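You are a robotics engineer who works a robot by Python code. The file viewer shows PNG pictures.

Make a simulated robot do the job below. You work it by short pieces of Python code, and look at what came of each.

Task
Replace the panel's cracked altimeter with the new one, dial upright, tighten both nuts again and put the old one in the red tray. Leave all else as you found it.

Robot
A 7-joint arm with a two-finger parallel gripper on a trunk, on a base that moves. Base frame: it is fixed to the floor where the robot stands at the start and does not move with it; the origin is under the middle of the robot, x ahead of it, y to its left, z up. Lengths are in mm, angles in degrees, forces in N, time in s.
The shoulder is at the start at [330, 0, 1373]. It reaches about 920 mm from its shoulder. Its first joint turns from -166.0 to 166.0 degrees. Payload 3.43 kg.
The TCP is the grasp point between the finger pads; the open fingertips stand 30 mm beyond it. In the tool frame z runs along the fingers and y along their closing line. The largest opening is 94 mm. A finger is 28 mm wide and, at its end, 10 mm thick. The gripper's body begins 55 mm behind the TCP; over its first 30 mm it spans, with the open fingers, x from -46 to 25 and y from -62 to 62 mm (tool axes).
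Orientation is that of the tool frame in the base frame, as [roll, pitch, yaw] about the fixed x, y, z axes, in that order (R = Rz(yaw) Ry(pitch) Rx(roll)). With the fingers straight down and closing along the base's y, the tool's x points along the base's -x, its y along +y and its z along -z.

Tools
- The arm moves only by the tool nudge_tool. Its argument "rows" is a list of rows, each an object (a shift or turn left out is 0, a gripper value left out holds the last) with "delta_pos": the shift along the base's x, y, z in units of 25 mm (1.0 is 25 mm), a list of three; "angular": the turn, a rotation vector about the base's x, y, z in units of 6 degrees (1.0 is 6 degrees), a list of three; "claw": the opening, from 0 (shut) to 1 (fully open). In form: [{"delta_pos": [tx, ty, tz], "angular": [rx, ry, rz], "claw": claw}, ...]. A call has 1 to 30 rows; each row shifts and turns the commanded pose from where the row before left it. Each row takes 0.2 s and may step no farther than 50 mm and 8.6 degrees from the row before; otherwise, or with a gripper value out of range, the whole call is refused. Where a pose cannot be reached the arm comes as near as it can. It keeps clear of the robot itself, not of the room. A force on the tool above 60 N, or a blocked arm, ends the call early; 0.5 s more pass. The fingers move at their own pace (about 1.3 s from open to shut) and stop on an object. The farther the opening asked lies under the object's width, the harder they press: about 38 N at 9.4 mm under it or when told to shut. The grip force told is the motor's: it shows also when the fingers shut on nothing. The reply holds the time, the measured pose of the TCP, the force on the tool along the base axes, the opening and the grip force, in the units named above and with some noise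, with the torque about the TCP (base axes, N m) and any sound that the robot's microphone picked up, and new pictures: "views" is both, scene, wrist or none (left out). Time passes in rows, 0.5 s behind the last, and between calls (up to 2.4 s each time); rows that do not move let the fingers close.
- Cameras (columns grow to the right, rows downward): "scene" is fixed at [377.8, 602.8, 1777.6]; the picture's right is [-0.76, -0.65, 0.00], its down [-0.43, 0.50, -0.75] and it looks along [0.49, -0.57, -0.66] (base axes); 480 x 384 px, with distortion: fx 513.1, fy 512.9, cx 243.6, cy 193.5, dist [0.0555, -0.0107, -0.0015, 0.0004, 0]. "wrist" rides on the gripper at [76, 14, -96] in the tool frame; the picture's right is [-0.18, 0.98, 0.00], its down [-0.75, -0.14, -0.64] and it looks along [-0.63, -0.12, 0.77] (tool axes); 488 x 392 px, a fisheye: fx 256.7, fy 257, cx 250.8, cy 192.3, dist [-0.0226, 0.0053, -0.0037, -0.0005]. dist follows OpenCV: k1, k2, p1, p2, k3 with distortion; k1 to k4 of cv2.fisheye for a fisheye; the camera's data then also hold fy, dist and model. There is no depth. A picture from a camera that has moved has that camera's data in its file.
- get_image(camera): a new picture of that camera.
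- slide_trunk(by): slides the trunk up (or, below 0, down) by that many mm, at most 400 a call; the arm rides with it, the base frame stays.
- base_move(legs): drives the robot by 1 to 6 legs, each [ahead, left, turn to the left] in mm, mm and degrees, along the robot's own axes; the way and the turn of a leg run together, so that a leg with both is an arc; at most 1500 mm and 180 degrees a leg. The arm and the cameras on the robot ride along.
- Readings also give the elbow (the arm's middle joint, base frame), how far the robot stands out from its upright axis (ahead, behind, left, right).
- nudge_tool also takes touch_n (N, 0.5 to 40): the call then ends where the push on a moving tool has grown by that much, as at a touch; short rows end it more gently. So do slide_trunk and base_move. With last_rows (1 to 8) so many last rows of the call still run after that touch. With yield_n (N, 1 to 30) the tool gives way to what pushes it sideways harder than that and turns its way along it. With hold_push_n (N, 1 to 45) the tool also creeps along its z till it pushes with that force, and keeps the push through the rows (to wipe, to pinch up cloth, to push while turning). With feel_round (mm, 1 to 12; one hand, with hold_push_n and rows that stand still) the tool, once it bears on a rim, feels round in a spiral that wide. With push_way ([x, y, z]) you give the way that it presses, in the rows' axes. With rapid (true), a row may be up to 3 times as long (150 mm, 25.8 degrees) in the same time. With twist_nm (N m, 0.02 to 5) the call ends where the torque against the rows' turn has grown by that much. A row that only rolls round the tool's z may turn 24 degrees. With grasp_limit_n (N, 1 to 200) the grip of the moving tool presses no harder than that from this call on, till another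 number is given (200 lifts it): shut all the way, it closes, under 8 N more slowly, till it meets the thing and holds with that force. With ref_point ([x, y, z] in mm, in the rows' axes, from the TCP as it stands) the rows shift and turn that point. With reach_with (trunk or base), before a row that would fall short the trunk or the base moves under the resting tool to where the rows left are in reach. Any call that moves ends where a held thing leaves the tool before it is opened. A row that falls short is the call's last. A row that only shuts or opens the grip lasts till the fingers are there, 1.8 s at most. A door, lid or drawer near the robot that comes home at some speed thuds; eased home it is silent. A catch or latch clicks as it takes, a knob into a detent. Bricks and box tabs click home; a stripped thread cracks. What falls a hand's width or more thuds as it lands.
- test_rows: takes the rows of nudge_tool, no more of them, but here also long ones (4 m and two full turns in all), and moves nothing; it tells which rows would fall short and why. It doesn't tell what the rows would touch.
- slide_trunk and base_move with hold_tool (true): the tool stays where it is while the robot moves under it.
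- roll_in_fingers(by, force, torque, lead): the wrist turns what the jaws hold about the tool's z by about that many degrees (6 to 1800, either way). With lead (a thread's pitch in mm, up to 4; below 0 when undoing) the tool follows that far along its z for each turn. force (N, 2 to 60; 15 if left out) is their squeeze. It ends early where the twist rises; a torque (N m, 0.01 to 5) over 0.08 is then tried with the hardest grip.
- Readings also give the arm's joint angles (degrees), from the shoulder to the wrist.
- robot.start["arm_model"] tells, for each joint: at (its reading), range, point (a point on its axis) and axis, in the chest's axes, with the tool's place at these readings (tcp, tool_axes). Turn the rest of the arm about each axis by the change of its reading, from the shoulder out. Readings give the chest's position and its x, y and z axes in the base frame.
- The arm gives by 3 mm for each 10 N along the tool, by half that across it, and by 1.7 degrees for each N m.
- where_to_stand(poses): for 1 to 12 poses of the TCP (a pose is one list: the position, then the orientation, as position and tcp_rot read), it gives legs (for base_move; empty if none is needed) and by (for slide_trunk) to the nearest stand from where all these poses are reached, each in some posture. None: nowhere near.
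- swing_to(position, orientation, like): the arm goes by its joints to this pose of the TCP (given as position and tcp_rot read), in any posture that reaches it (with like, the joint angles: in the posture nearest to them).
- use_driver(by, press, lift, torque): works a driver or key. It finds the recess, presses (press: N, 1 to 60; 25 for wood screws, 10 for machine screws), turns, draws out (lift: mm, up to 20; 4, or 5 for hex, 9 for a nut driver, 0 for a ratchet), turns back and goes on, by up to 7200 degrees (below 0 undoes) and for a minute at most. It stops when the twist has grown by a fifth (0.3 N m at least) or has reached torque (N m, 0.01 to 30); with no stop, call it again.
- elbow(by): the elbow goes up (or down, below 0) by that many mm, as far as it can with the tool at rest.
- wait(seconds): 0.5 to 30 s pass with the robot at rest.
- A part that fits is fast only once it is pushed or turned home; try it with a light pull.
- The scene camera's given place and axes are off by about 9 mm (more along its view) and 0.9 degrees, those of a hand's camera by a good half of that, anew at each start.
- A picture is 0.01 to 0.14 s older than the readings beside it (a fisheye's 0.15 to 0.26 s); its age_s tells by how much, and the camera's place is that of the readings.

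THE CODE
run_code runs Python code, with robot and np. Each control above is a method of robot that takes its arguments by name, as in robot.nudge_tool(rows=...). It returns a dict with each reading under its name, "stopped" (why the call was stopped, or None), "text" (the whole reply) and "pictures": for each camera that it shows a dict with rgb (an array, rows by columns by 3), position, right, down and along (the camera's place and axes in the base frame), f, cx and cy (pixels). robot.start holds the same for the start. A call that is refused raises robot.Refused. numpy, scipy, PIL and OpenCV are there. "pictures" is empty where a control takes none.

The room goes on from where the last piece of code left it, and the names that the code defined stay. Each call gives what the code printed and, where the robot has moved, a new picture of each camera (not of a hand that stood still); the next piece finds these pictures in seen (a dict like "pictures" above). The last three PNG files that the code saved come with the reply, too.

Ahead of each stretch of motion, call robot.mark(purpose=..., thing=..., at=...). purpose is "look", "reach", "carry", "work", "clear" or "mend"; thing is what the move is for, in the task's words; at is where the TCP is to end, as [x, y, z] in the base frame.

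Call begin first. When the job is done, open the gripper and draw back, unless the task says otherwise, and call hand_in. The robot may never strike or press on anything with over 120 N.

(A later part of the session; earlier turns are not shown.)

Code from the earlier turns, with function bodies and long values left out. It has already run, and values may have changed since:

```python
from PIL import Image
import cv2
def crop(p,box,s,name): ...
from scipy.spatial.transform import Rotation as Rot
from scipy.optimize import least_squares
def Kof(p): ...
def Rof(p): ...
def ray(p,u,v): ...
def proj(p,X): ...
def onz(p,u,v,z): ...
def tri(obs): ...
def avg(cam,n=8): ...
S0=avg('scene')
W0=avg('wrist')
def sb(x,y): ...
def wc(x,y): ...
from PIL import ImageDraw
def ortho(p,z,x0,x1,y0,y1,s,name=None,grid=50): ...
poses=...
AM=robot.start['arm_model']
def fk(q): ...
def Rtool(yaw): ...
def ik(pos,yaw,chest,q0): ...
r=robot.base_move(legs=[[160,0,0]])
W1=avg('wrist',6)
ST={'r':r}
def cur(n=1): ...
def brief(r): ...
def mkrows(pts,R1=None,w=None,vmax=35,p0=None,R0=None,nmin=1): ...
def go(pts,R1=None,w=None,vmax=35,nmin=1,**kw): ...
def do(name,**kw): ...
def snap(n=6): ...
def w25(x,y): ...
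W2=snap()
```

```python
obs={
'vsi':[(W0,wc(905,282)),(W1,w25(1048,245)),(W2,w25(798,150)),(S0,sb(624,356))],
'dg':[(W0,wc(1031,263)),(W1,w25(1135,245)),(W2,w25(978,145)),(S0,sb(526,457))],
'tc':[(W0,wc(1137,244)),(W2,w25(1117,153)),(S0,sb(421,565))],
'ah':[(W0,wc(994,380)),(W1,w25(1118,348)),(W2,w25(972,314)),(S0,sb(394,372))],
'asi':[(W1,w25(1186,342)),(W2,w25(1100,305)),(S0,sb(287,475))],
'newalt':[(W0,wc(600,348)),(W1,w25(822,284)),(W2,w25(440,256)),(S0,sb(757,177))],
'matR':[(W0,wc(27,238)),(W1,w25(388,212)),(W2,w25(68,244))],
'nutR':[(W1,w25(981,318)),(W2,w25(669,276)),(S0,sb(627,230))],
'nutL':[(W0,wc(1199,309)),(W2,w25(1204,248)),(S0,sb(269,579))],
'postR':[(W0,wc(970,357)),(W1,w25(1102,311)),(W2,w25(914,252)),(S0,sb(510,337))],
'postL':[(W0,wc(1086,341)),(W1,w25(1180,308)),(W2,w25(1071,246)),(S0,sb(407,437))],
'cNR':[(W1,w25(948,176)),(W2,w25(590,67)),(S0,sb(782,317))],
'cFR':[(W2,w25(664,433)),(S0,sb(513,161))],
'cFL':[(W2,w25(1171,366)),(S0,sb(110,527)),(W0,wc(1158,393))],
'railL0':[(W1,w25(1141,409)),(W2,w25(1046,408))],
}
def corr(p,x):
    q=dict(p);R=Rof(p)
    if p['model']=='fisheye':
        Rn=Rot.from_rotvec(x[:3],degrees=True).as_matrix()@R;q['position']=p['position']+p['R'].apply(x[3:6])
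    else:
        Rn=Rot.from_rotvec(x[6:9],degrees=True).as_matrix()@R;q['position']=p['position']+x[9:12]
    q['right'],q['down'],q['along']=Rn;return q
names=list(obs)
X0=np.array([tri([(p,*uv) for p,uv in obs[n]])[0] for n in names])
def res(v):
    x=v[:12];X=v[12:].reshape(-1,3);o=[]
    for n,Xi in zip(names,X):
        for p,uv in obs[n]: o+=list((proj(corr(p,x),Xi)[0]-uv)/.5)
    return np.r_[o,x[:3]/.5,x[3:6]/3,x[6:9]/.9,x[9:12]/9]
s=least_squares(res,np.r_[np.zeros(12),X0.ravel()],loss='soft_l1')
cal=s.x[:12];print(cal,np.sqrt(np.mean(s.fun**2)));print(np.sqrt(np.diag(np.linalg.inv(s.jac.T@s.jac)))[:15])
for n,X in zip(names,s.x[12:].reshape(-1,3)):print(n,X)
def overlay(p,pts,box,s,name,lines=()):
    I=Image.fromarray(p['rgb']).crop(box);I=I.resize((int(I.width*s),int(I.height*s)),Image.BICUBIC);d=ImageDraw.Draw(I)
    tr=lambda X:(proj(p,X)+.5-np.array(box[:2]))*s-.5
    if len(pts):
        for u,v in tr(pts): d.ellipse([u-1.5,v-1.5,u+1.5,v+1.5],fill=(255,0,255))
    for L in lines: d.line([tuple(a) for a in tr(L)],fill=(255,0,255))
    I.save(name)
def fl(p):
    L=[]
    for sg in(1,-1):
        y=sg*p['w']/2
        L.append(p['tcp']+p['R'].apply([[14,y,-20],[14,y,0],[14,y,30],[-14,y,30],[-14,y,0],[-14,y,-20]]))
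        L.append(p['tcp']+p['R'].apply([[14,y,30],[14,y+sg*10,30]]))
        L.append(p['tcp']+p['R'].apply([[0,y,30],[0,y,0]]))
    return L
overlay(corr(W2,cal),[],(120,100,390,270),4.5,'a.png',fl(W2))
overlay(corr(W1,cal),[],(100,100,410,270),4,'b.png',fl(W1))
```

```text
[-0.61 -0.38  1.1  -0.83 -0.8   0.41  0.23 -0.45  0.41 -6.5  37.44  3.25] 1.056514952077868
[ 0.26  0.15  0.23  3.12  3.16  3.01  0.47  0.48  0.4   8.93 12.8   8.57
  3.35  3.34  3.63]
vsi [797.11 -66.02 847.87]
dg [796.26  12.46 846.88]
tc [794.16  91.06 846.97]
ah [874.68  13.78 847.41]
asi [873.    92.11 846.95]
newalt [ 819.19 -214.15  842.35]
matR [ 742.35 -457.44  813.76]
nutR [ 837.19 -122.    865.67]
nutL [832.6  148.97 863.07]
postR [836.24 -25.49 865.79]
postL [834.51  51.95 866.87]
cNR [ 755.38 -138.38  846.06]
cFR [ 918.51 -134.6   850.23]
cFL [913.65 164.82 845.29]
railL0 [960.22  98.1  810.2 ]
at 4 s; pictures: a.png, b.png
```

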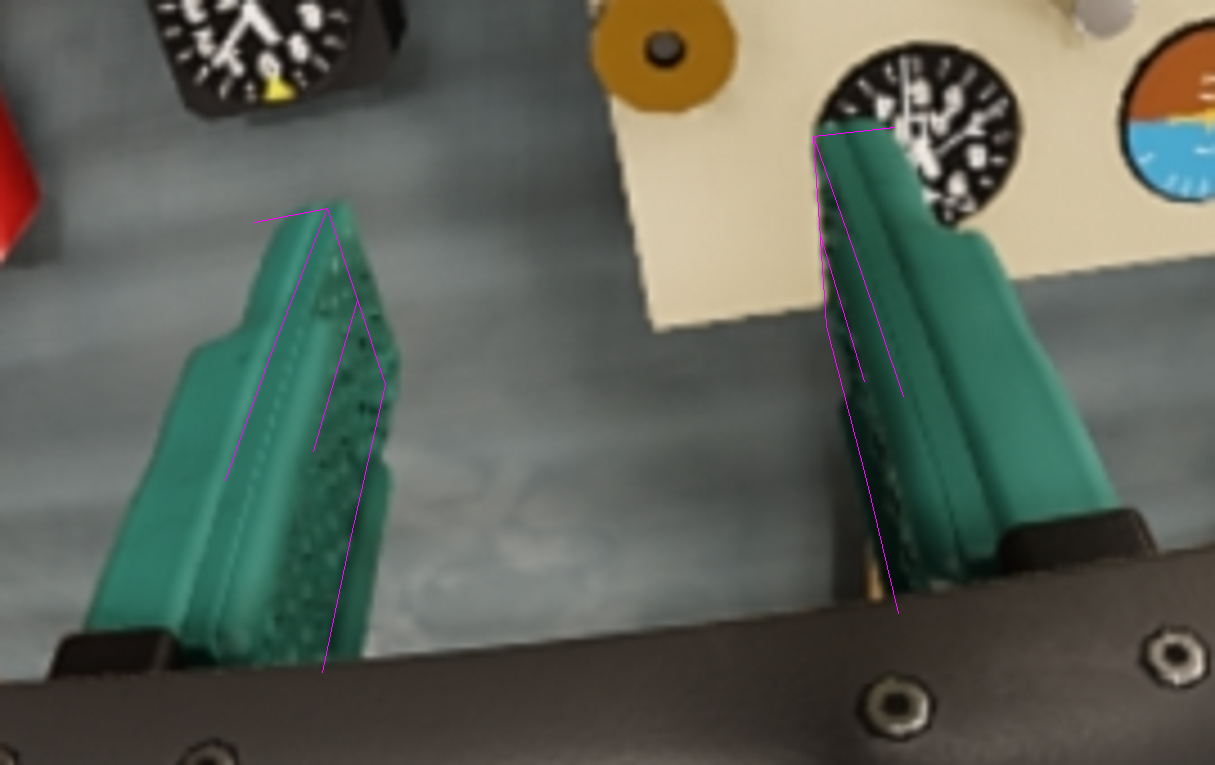

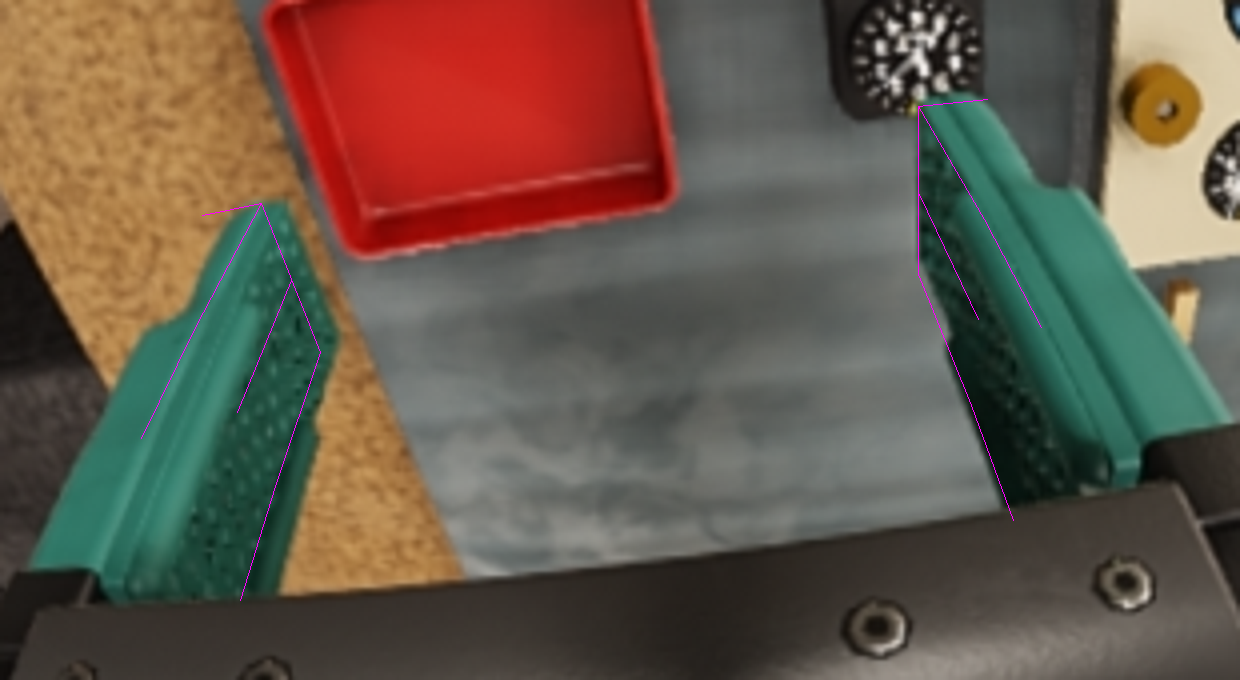

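```python
go([[837,-124,930]],Rtool(180),w=50,vmax=25)
W3=snap();crop(W3,(0,0,488,392),2.5,'a.png');print(W3['position'])
```

```text
t 5.4 pos [835.4, -124.3, 929.7] rot [180.0, -0.2, 179.6] F [0.0, 0.4, 0.3] T [0.0, 0.0, -0.01] w 49.8 grip 0.1 stop None
    joint angles: [-41.8, 62.6, 106.8, 106.1, -59.0, -83.3, -69.9]
    joints allow a turn about the tool's z of: [260.0, -140.0]
[ 759.4 -107.3 1025.8]
at 5 s; pictures: scene, wrist, a.png
```

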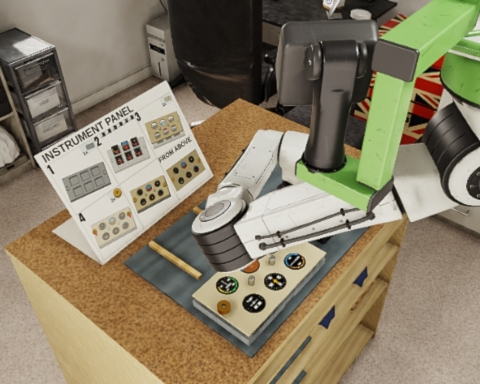

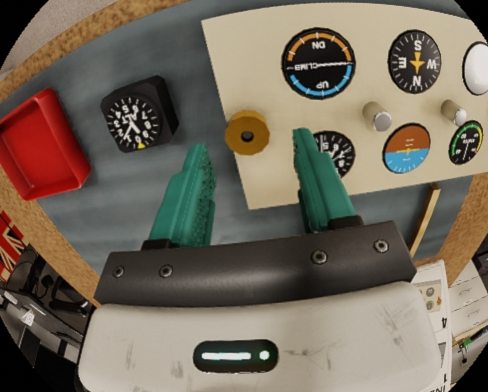

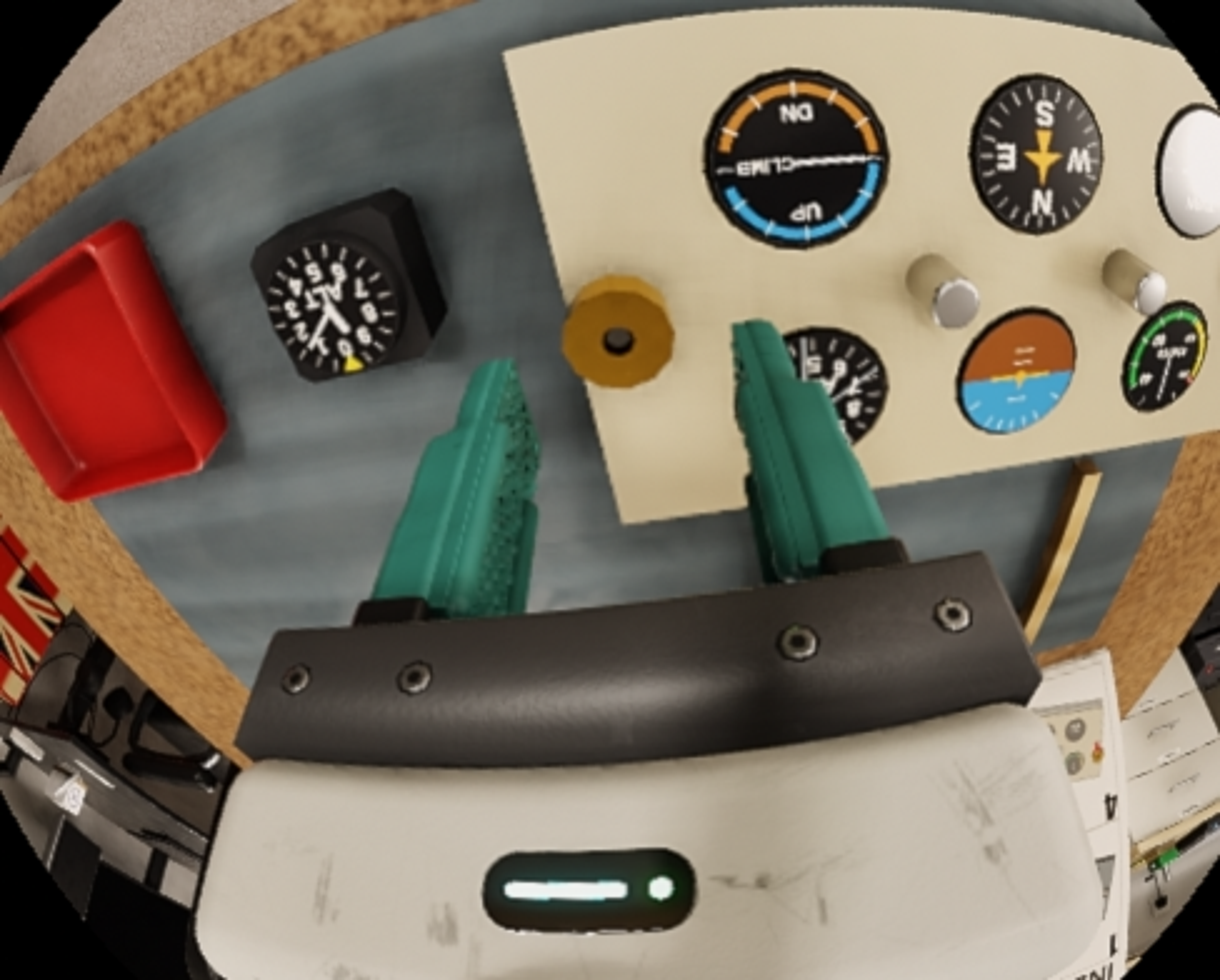

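```python
from scipy.ndimage import map_coordinates,gaussian_filter1d
def edges(p,X,T,k=3,chan=None,sign=0,thr=8):
    # X points, T outward 3D offsets, returns found px, normals, ok
    uv=proj(p,X);tg=proj(p,X+np.cross([0,0,1.],T)*.3)-uv;ou=proj(p,X+T*.3)-uv
    n=np.c_[-tg[:,1],tg[:,0]];n/=np.linalg.norm(n,axis=1)[:,None];n*=np.sign((n*ou).sum(1))[:,None]
    im=p['rgb'].astype(float);g=im.mean(2) if chan is None else im@np.array(chan)
    t=np.arange(-k-1,k+1.01,.1);S=uv[:,None]+t[None,:,None]*n[:,None]
    v=map_coordinates(g,[S[...,1],S[...,0]],order=3,mode='nearest');d=gaussian_filter1d(v,5,axis=1,order=1)*10
    d=np.abs(d) if sign==0 else d*sign
    d=d[:,10:-10];i=d.argmax(1);ok=(d.max(1)>thr)&(i>0)&(i<d.shape[1]-1)
    f=uv+t[10:-10][i][:,None]*n
    ok&=(f[:,0]>3)&(f[:,0]<g.shape[1]-4)&(f[:,1]>3)&(f[:,1]<g.shape[0]-4)
    if p['model']=='fisheye':
        m=((im[...,1]>im[...,0]*1.5+5)&(im[...,1]>im[...,2]*1.03)&(im[...,2]>im[...,1]*.7)).astype(np.uint8)
        m=cv2.morphologyEx(m,cv2.MORPH_OPEN,np.ones((4,4)));m=cv2.dilate(m,np.ones((11,11)))
        cv2.fillPoly(m,[np.array([[90,238],[425,198],[450,392],[70,392]])],1)
        ok&=map_coordinates(m,[f[:,1],f[:,0]],order=0,mode='nearest')==0
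        ok&=np.hypot(f[:,0]-p['cx'],f[:,1]-p['cy'])<272
    return f,n,ok
def R2(a): return Rot.from_euler('z',a,degrees=True).as_matrix()
def circ(c,r,n=36,a0=0,a1=360):
    a=np.radians(np.linspace(a0,a1,n,endpoint=(a1-a0)<360));T=np.c_[np.cos(a),np.sin(a),0*a];return np.array(c)+r*T,T
def plate(m):
    cx,cy,z,yaw,hx,hy,px,py,r=m[:9];X=[];T=[]
    for i in(-.5,.5):
        for j in(-1,0,1):
            a,b=circ([i*px,j*py,0],r,30);X.append(a);T.append(-b)
    for sg in(1,-1):
        t=np.linspace(-.96,.96,40);X.append(np.c_[sg*hx+0*t,t*hy,0*t]);T.append(np.tile([sg,0,0],(40,1)))
        t=np.r_[np.linspace(-.93,-.3,12),np.linspace(.5,.93,10)];X.append(np.c_[t*hx,sg*hy+0*t,0*t]);T.append(np.tile([0,sg,0],(22,1)))
    R=R2(yaw);return np.vstack(X)@R.T+[cx,cy,z],np.vstack(T)@R.T
def jig(p,d):
    q=dict(p);Rj=Rot.from_rotvec(d[3:],degrees=True)
    q['position']=p['tcp']+d[:3]+Rj.apply(p['position']-p['tcp'])
    for k in('right','down','along'):q[k]=Rj.apply(p[k])
    q['tcp']=p['tcp']+d[:3];q['R']=Rj*p['R']
    return q
for p in (W0,W1,W2,W3): print(p['R'].inv().apply(p['position']-p['tcp']),(p['R'].inv().apply(Rof(p))*1000).ravel())
def px(o,s,x,y): return (o[0]+(x+.5)/s-.5,o[1]+(y+.5)/s-.5)
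FO=[(W2,-1,1,px((120,100),4.5,346,201)),(W2,-1,-1,px((120,100),4.5,401,358)),(W2,1,1,px((120,100),4.5,812,122)),(W2,1,-1,px((120,100),4.5,825,305)),
    (W1,-1,1,px((100,100),4,285,200)),(W1,-1,-1,px((100,100),4,340,333)),(W1,1,1,px((100,100),4,918,97)),(W1,1,-1,px((100,100),4,919,262))]
views=[W0,W1,W2,W3]
m=np.array([835.3,13,847.5,1,81,150,78.3,78.3,26]);c6=cal[:6].copy();J=np.zeros((4,6));fp=np.array([13.,0,30])
sig=np.array([[3,3,1,.2,.2,.4]]+[[.4,.4,.4,.1,.1,.1]]*3)
for it in range(3):
    X,T=plate(m);E=[edges(jig(corr(p,c6),J[i]),X,T,k=3 if it==0 else 1.5,sign=-1,thr=15) for i,p in enumerate(views)]
    def res(v):
        m,c6,fp,J=v[:9],v[9:15],v[15:18],v[18:].reshape(-1,6);X,T=plate(m);o=[]
        for i,p in enumerate(views):
            f,n,ok=E[i];o.append((((proj(jig(corr(p,c6),J[i]),X)-f)*n).sum(1))[ok]/.4)
        for p,sy,sx,uv in FO:o.append((proj(corr(p,c6),p['tcp']+p['R'].apply([sx*fp[0],sy*(p['w']/2+fp[1]),fp[2]]))[0]-uv)/[.5,1])
        return np.r_[np.concatenate(o),(J/sig).ravel(),c6[:3]/.5,c6[3:]/3,(fp-[13.5,0,30])/[1,1,.4]]
    s=least_squares(res,np.r_[m,c6,fp,J.ravel()],loss='soft_l1');v=s.x;m,c6,fp,J=v[:9],v[9:15],v[15:18],v[18:].reshape(-1,6)
print(m,c6,fp,J,np.sqrt(np.mean(s.fun**2)),[e[2].sum() for e in E],sep='\n');print(np.sqrt(np.diag(np.linalg.inv(s.jac.T@s.jac)))[:18])
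V=[jig(corr(p,c6),J[i]) for i,p in enumerate(views)]
overlay(V[3],plate(m)[0],(180,0,488,230),4,'a.png',fl(V[3]))
overlay(V[2],plate(m)[0],(180,0,488,230),4,'b.png',fl(V[2]))
```

```text
[ 76.63  15.57 -95.  ] [-182.53  983.2     0.17 -753.39 -139.75 -642.55 -631.73 -117.41  766.25]
[ 76.61  15.87 -95.07] [-184.26  982.88    0.81 -752.96 -140.63 -642.86 -631.74 -119.06  765.98]
[ 76.71  15.27 -94.57] [-185.2   982.7    -0.24 -753.33 -142.14 -642.09 -631.02 -118.74  766.63]
[ 76.45  16.47 -95.83] [-183.12  983.09   -2.46 -753.76 -142.01 -641.62 -631.12 -115.64  767.02]
[834.53   9.48 858.77   1.26  81.6  147.8   77.17  77.37  25.84]
[ 0.09 -0.93  0.88  1.32 -3.39 -2.74]
[13.46 -0.59 30.03]
[[ 6.57 -1.79 -1.28  0.17  0.5   0.2 ]
 [-1.35  0.   -0.38  0.07  0.09 -0.05]
 [-0.05 -0.92  2.16  0.01 -0.08 -0.01]
 [ 1.56  2.12  0.01 -0.16 -0.07  0.47]]
0.8469651396424532
[np.int64(187), np.int64(242), np.int64(273), np.int64(221)]
[1.83 1.79 2.39 0.37 0.47 0.86 0.45 0.45 0.15 0.11 0.25 0.28 1.31 0.62
 2.08 0.4  0.59 0.4 ]
at 5 s; pictures: a.png, b.png
```

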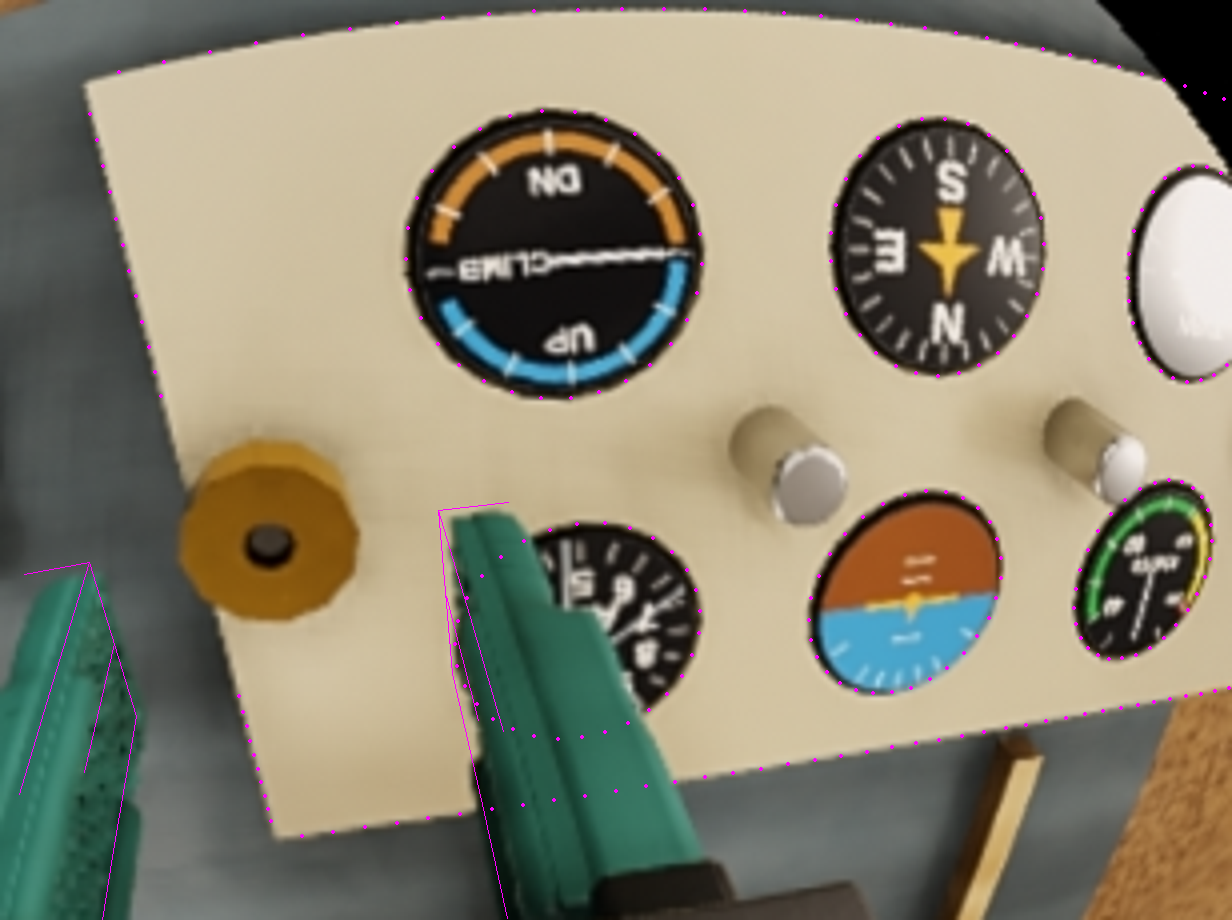

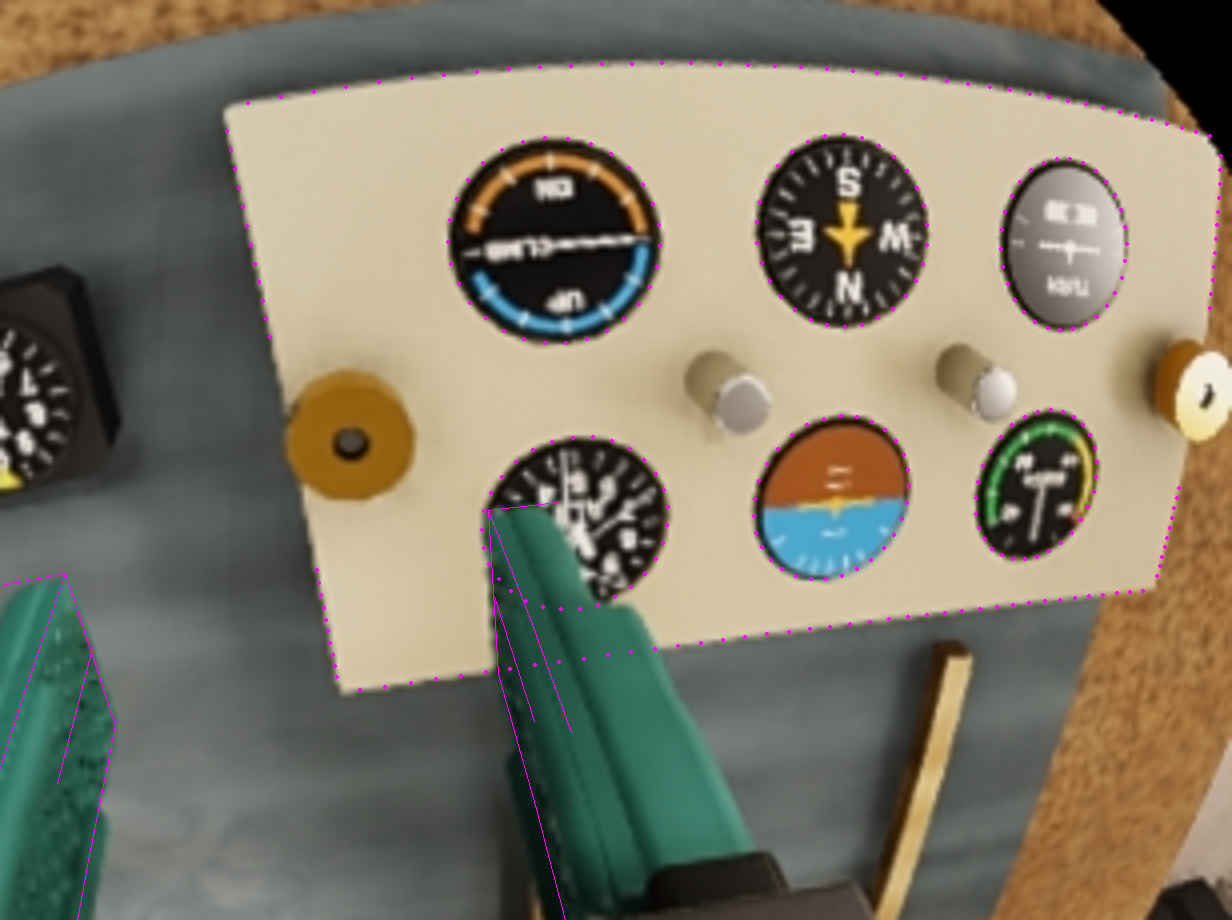

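```python
Tc=np.mean([p['R'].inv().apply(p['position']-p['tcp']) for p in views],0)
Rc=Rot.from_matrix([p['R'].inv().apply(Rof(p)).T for p in views]).mean()
def fix(p):
    p['R']=Rot.from_matrix(Rof(p).T)*Rc.inv();p['tcp']=p['position']-p['R'].apply(Tc);return p
for p in views: fix(p);print(p['tcp'],p['R'].as_euler('xyz',degrees=True))
def snap(n=6):
    p=fix(avg('wrist',n));p['w']=ST['r']['gripper_width'];print('camTCP',p['tcp'],p['R'].as_euler('xyz',degrees=True));return p
# scene start
X,T=plate(m);so=[(n,[o[1] for o in obs[n] if o[0] is S0][0]) for n in('vsi','dg','tc','ah','asi','cNR','cFR','cFL')]
def PP(l,m): return np.array(l,float)@R2(m[3]).T+m[:3]
loc=PP([[-38.6,-77.3,0],[-38.6,0,0],[-38.6,77.3,0],[38.6,0,0],[38.6,77.3,0],[-81.6,-147.8,0],[81.6,-147.8,0],[81.6,147.8,0]],m)
cs=least_squares(lambda v:np.r_[(proj(corr(S0,np.r_[np.zeros(6),v]),loc)-[a[1] for a in so]).ravel()/.4,v[:3]/.6,v[3:]/7],np.zeros(6)).x
def bundle(views,m,c6,fp,cs,J,extra=lambda m:[]):
    sig=np.array([[4,4,1,.2,.2,.4]]+[[.8,.8,.8,.15,.15,.25]]*(len(views)-1))
    for it in range(2):
        X,T=plate(m);E=[edges(jig(corr(p,c6),J[i]),X,T,k=1.5,sign=-1,thr=15) for i,p in enumerate(views)]
        ES=edges(corr(S0,np.r_[c6,cs]),X,T,k=1.2,sign=-1,thr=15)
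        def res(v):
            m,c6,fp,cs,J=v[:9],v[9:15],v[15:18],v[18:24],v[24:].reshape(-1,6);X,T=plate(m);o=[]
            for i,p in enumerate(views):
                f,n,ok=E[i];o.append((((proj(jig(corr(p,c6),J[i]),X)-f)*n).sum(1))[ok]/.5)
            f,n,ok=ES;o.append((((proj(corr(S0,np.r_[c6,cs]),X)-f)*n).sum(1))[ok]/.7)
            for p,sy,sx,uv in FO:o.append((proj(corr(p,c6),p['tcp']+p['R'].apply([sx*fp[0],sy*(p['w']/2+fp[1]),fp[2]]))[0]-uv)/[.5,1])
            o=np.concatenate(o);o=np.sign(o)*np.sqrt(2*(np.sqrt(1+o*o)-1))
            return np.r_[o,(J/sig).ravel(),c6[:3]/.4,c6[3:]/3,(fp-[13.5,0,30])/[1,1,.4],cs[:3]/.6,cs[3:]/7,extra(m)]
        s=least_squares(res,np.r_[m,c6,fp,cs,J.ravel()]);v=s.x;m,c6,fp,cs,J=v[:9],v[9:15],v[15:18],v[18:24],v[24:].reshape(-1,6)
    print(m,c6,fp,cs,J,np.sqrt(np.mean(s.fun**2)),sep='\n');print(np.sqrt(np.diag(np.linalg.inv(s.jac.T@s.jac)))[:18])
    return m,c6,fp,cs,J
m,c6,fp,cs,J=bundle(views,m,c6,fp,cs,J)
V=[jig(corr(p,c6),J[i]) for i,p in enumerate(views)];SC=corr(S0,np.r_[c6,cs])
print('nut',tri([(V[1],*w25(981,318)),(V[2],*px((180,0),4,350,444)),(V[3],*px((180,0),4,269,545)),(SC,*sb(627,230))]))
print('postR',tri([(V[0],*wc(970,357)),(V[2],*px((180,0),4,744,404)),(V[3],*px((180,0),4,809,485)),(SC,*sb(510,337))]))
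print('postL',tri([(V[0],*wc(1086,341)),(V[2],*px((180,0),4,993,393)),(V[3],*px((180,0),4,1121,468)),(SC,*sb(407,437))]))
ortho(V[3],m[2]+15,800,870,-160,-90,12,'a.png',10);ortho(V[2],m[2]+15,800,870,-160,-90,12,'b.png',10);ortho(V[3],m[2],740,930,-160,100,4.5,'c.png',10);
```

```text
[ 590.22 -316.09 1081.41] [-179.96    0.01  179.97]
[ 752.83 -314.09 1080.91] [-179.92   -0.07 -179.83]
[ 825.14 -136.65  997.63] [-179.99   -0.12 -179.88]
[ 835.52 -123.37  930.35] [179.88  -0.23 179.64]
[834.27   7.62 859.82   0.96  81.22 147.09  76.77  76.93  25.69]
[ 0.02 -0.68  0.69  1.62 -3.19 -3.27]
[13.53 -0.39 30.05]
[ 0.5  -0.02 -0.08 -1.7   7.   -1.07]
[[ 5.38 -0.36 -0.96  0.07  0.33  0.16]
 [-1.61  0.36 -0.88  0.1   0.1  -0.02]
 [-0.08 -1.67  1.63  0.04 -0.15  0.01]
 [ 1.5   1.23 -0.12 -0.14 -0.14  0.47]]
0.5358687028298756
[1.23 0.83 1.74 0.19 0.3  0.55 0.29 0.29 0.1  0.11 0.14 0.15 0.87 0.4
 1.37 0.3  0.4  0.4 ]
nut (array([ 836.18, -124.54,  876.03]), [0.8, 0.7, 0.5, 0.7])
postR (array([834.64, -30.64, 878.67]), [1.3, 0.5, 0.1, 1.1])
postL (array([833.25,  45.05, 880.42]), [1.2, 0.8, 0.8, 0.6])
at 5 s; pictures: a.png, b.png, c.png
```

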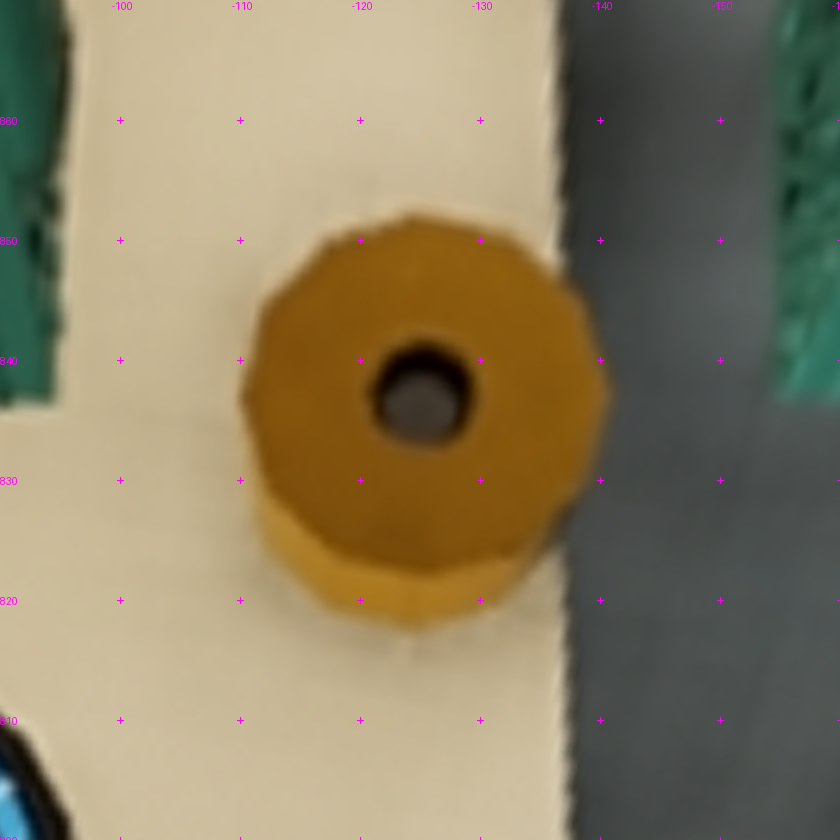

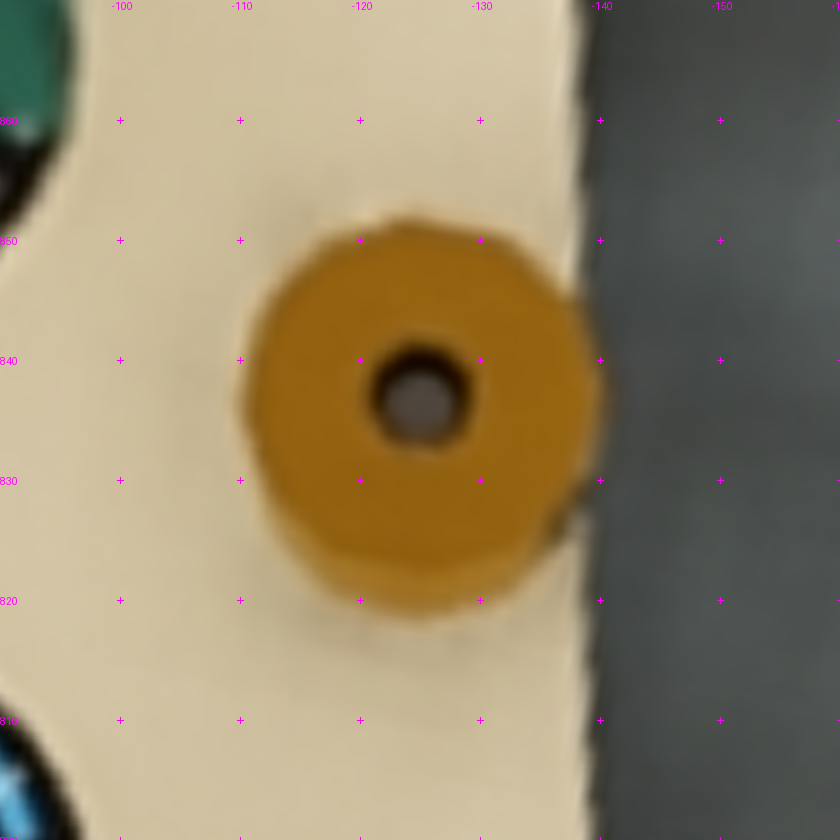

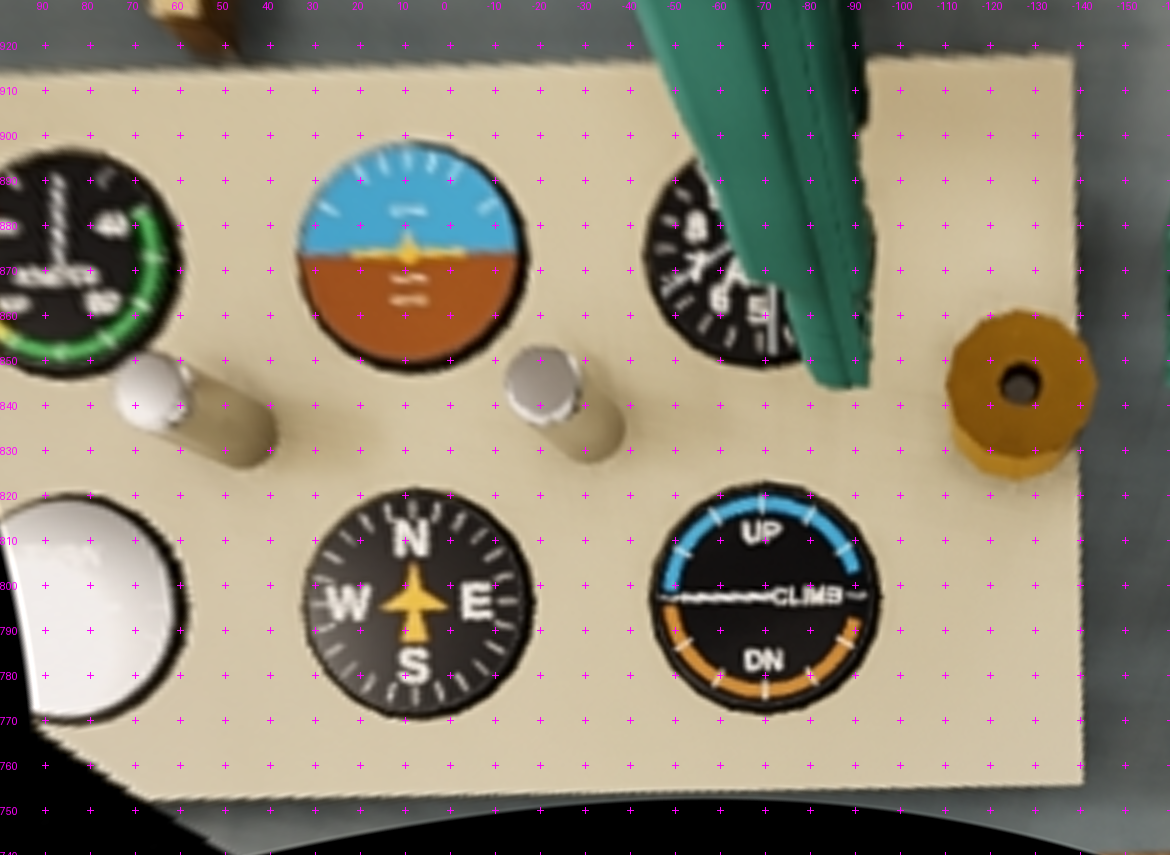

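```python
def rel(d,rv=(0,0,0),w=None,vmax=25,nmin=1,**kw):
    c,R=cur();d=np.atleast_2d(np.array(d,float))
    return go([c+x for x in d],Rot.from_rotvec(rv,degrees=True)*R,w=w,vmax=vmax,nmin=nmin,**kw)
def locate(p,model=None,k0=4,prior=(1.5,1.5,1.5,.3,.3,.5),d0=None,quiet=False):
    X,T=plate(m) if model is None else model;d=np.zeros(6) if d0 is None else np.array(d0,float)
    for k in(k0,2,1.5):
        f,n,ok=edges(jig(corr(p,c6),d),X,T,k=k,sign=-1,thr=15)
        s=least_squares(lambda d:np.r_[(((proj(jig(corr(p,c6),d),X)-f)*n).sum(1))[ok]/.5,d/np.array(prior)],d,loss='soft_l1');d=s.x
    q=jig(corr(p,c6),d)
    if not quiet: print('located',q['tcp'],q['R'].as_euler('xyz',degrees=True),'d',d,'n',ok.sum(),'rms',round(np.sqrt(np.mean(s.fun**2)),2))
    return q
rel([-0.8,-2.4,-35],w=44,touch_n=6)
W4=snap();V4=locate(W4);ortho(V4,876,800,870,-160,-90,12,'a.png',10);overlay(V4,plate(m)[0],(150,0,488,250),3.5,'b.png',fl(V4))
```

```text
t 7.5 pos [834.7, -126.6, 897.9] rot [179.9, -0.2, 179.6] F [-0.4, -0.4, 1.9] T [0.04, -0.03, 0.02] w 44.0 grip 0.1 stop stopped in row 2: the force on the tool changed by as much as was asked; the commanded pose now lies on the row's line, as far along as the tool got
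    joint angles: [-41.5, 60.0, 108.7, 102.4, -56.3, -80.8, -68.3]
    joints allow a turn about the tool's z of: [260.0, -150.0]
    stopped in row 2: the force on the tool changed by as much as was asked; the commanded pose now lies on the row's line, as far along as the tool got
camTCP [ 836.61 -126.59  898.9 ] [179.94  -0.2  179.77]
located [ 836.97 -124.19  896.36] [179.98   0.04 179.56] d [ 0.37  2.4  -2.54 -0.05 -0.23 -0.21] n 159 rms 0.63
at 8 s; pictures: scene, wrist, a.png, b.png
```

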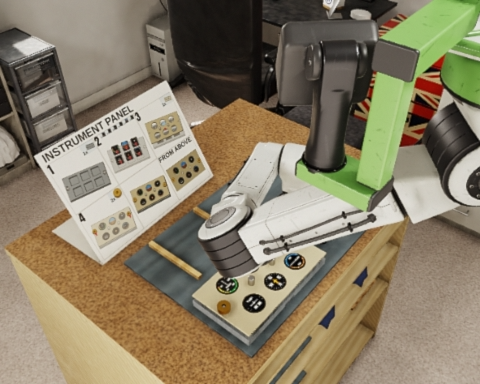

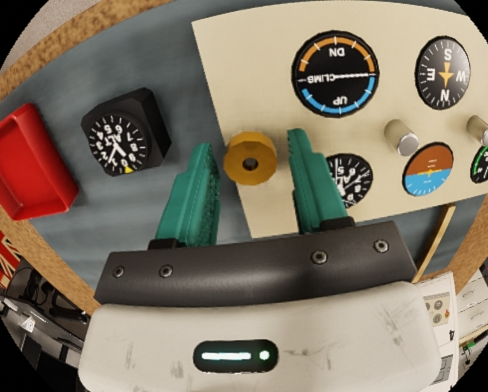

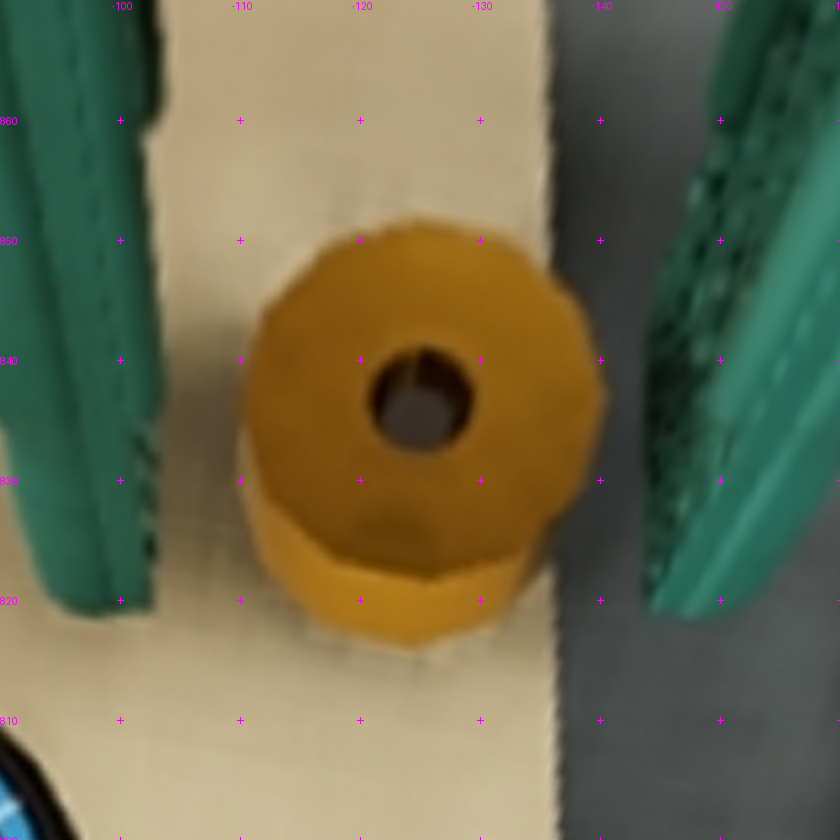

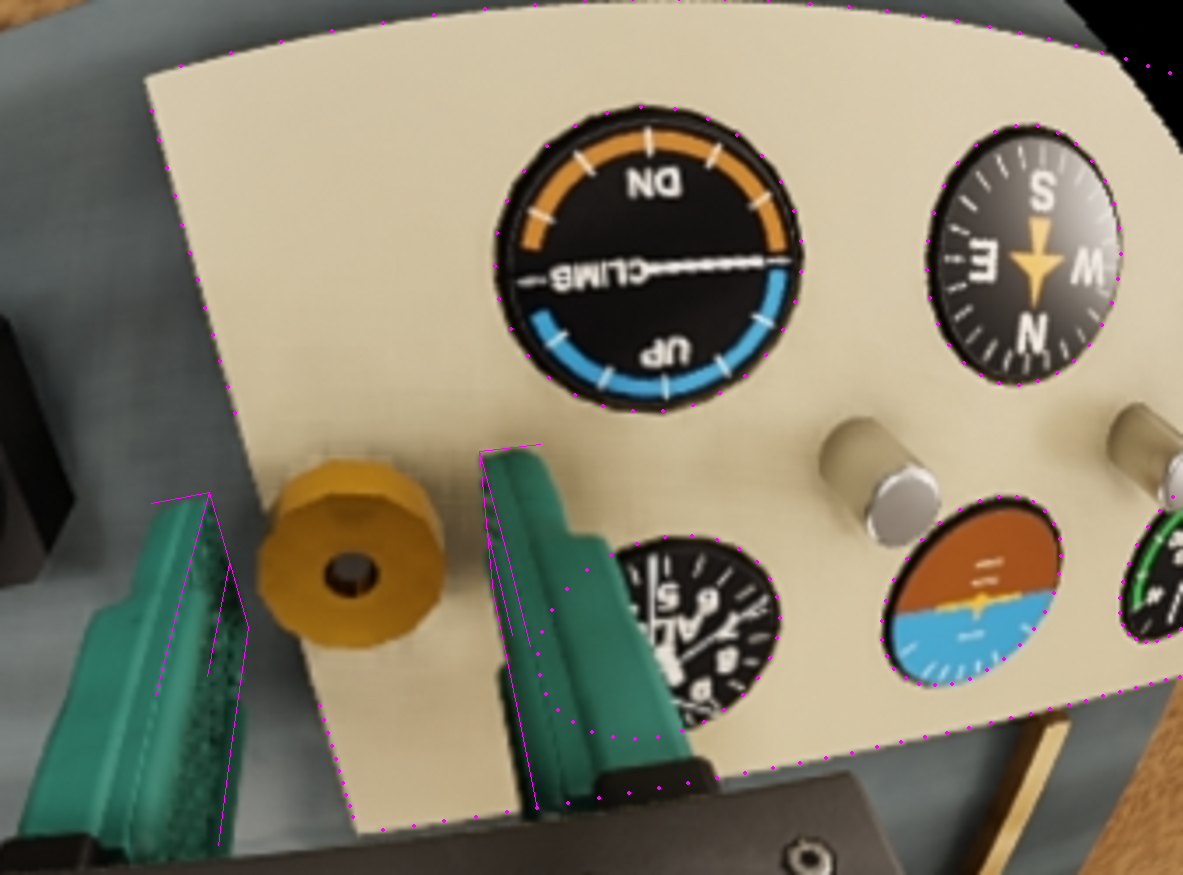

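```python
rs=[]
for i in range(2):
    r=do('wait',seconds=0.5);rs.append(r);snap(1)
crop(W4,(170,110,330,250),7,'a.png')
```

```text
t 8.0 pos [834.7, -126.6, 898.0] rot [179.9, -0.2, 179.6] F [-0.2, -0.3, 0.8] T [0.04, 0.01, 0.01] w 44.0 grip 0.0 stop None
    mean force: [-0.87, 0.07, 1.67]
    joint angles: [-41.6, 59.9, 108.7, 102.4, -56.4, -80.7, -68.2]
camTCP [ 836.68 -126.64  898.89] [179.98  -0.22 179.78]
t 8.5 pos [834.7, -126.5, 898.0] rot [179.9, -0.2, 179.6] F [-0.3, -0.2, 2.1] T [0.04, -0.02, 0.01] w 44.0 grip 0.0 stop None
    mean force: [-0.16, 0.19, 1.24]
    joint angles: [-41.6, 59.9, 108.7, 102.4, -56.4, -80.7, -68.2]
camTCP [ 836.68 -126.65  898.89] [179.98  -0.21 179.78]
at 9 s; pictures: scene, wrist, a.png
```

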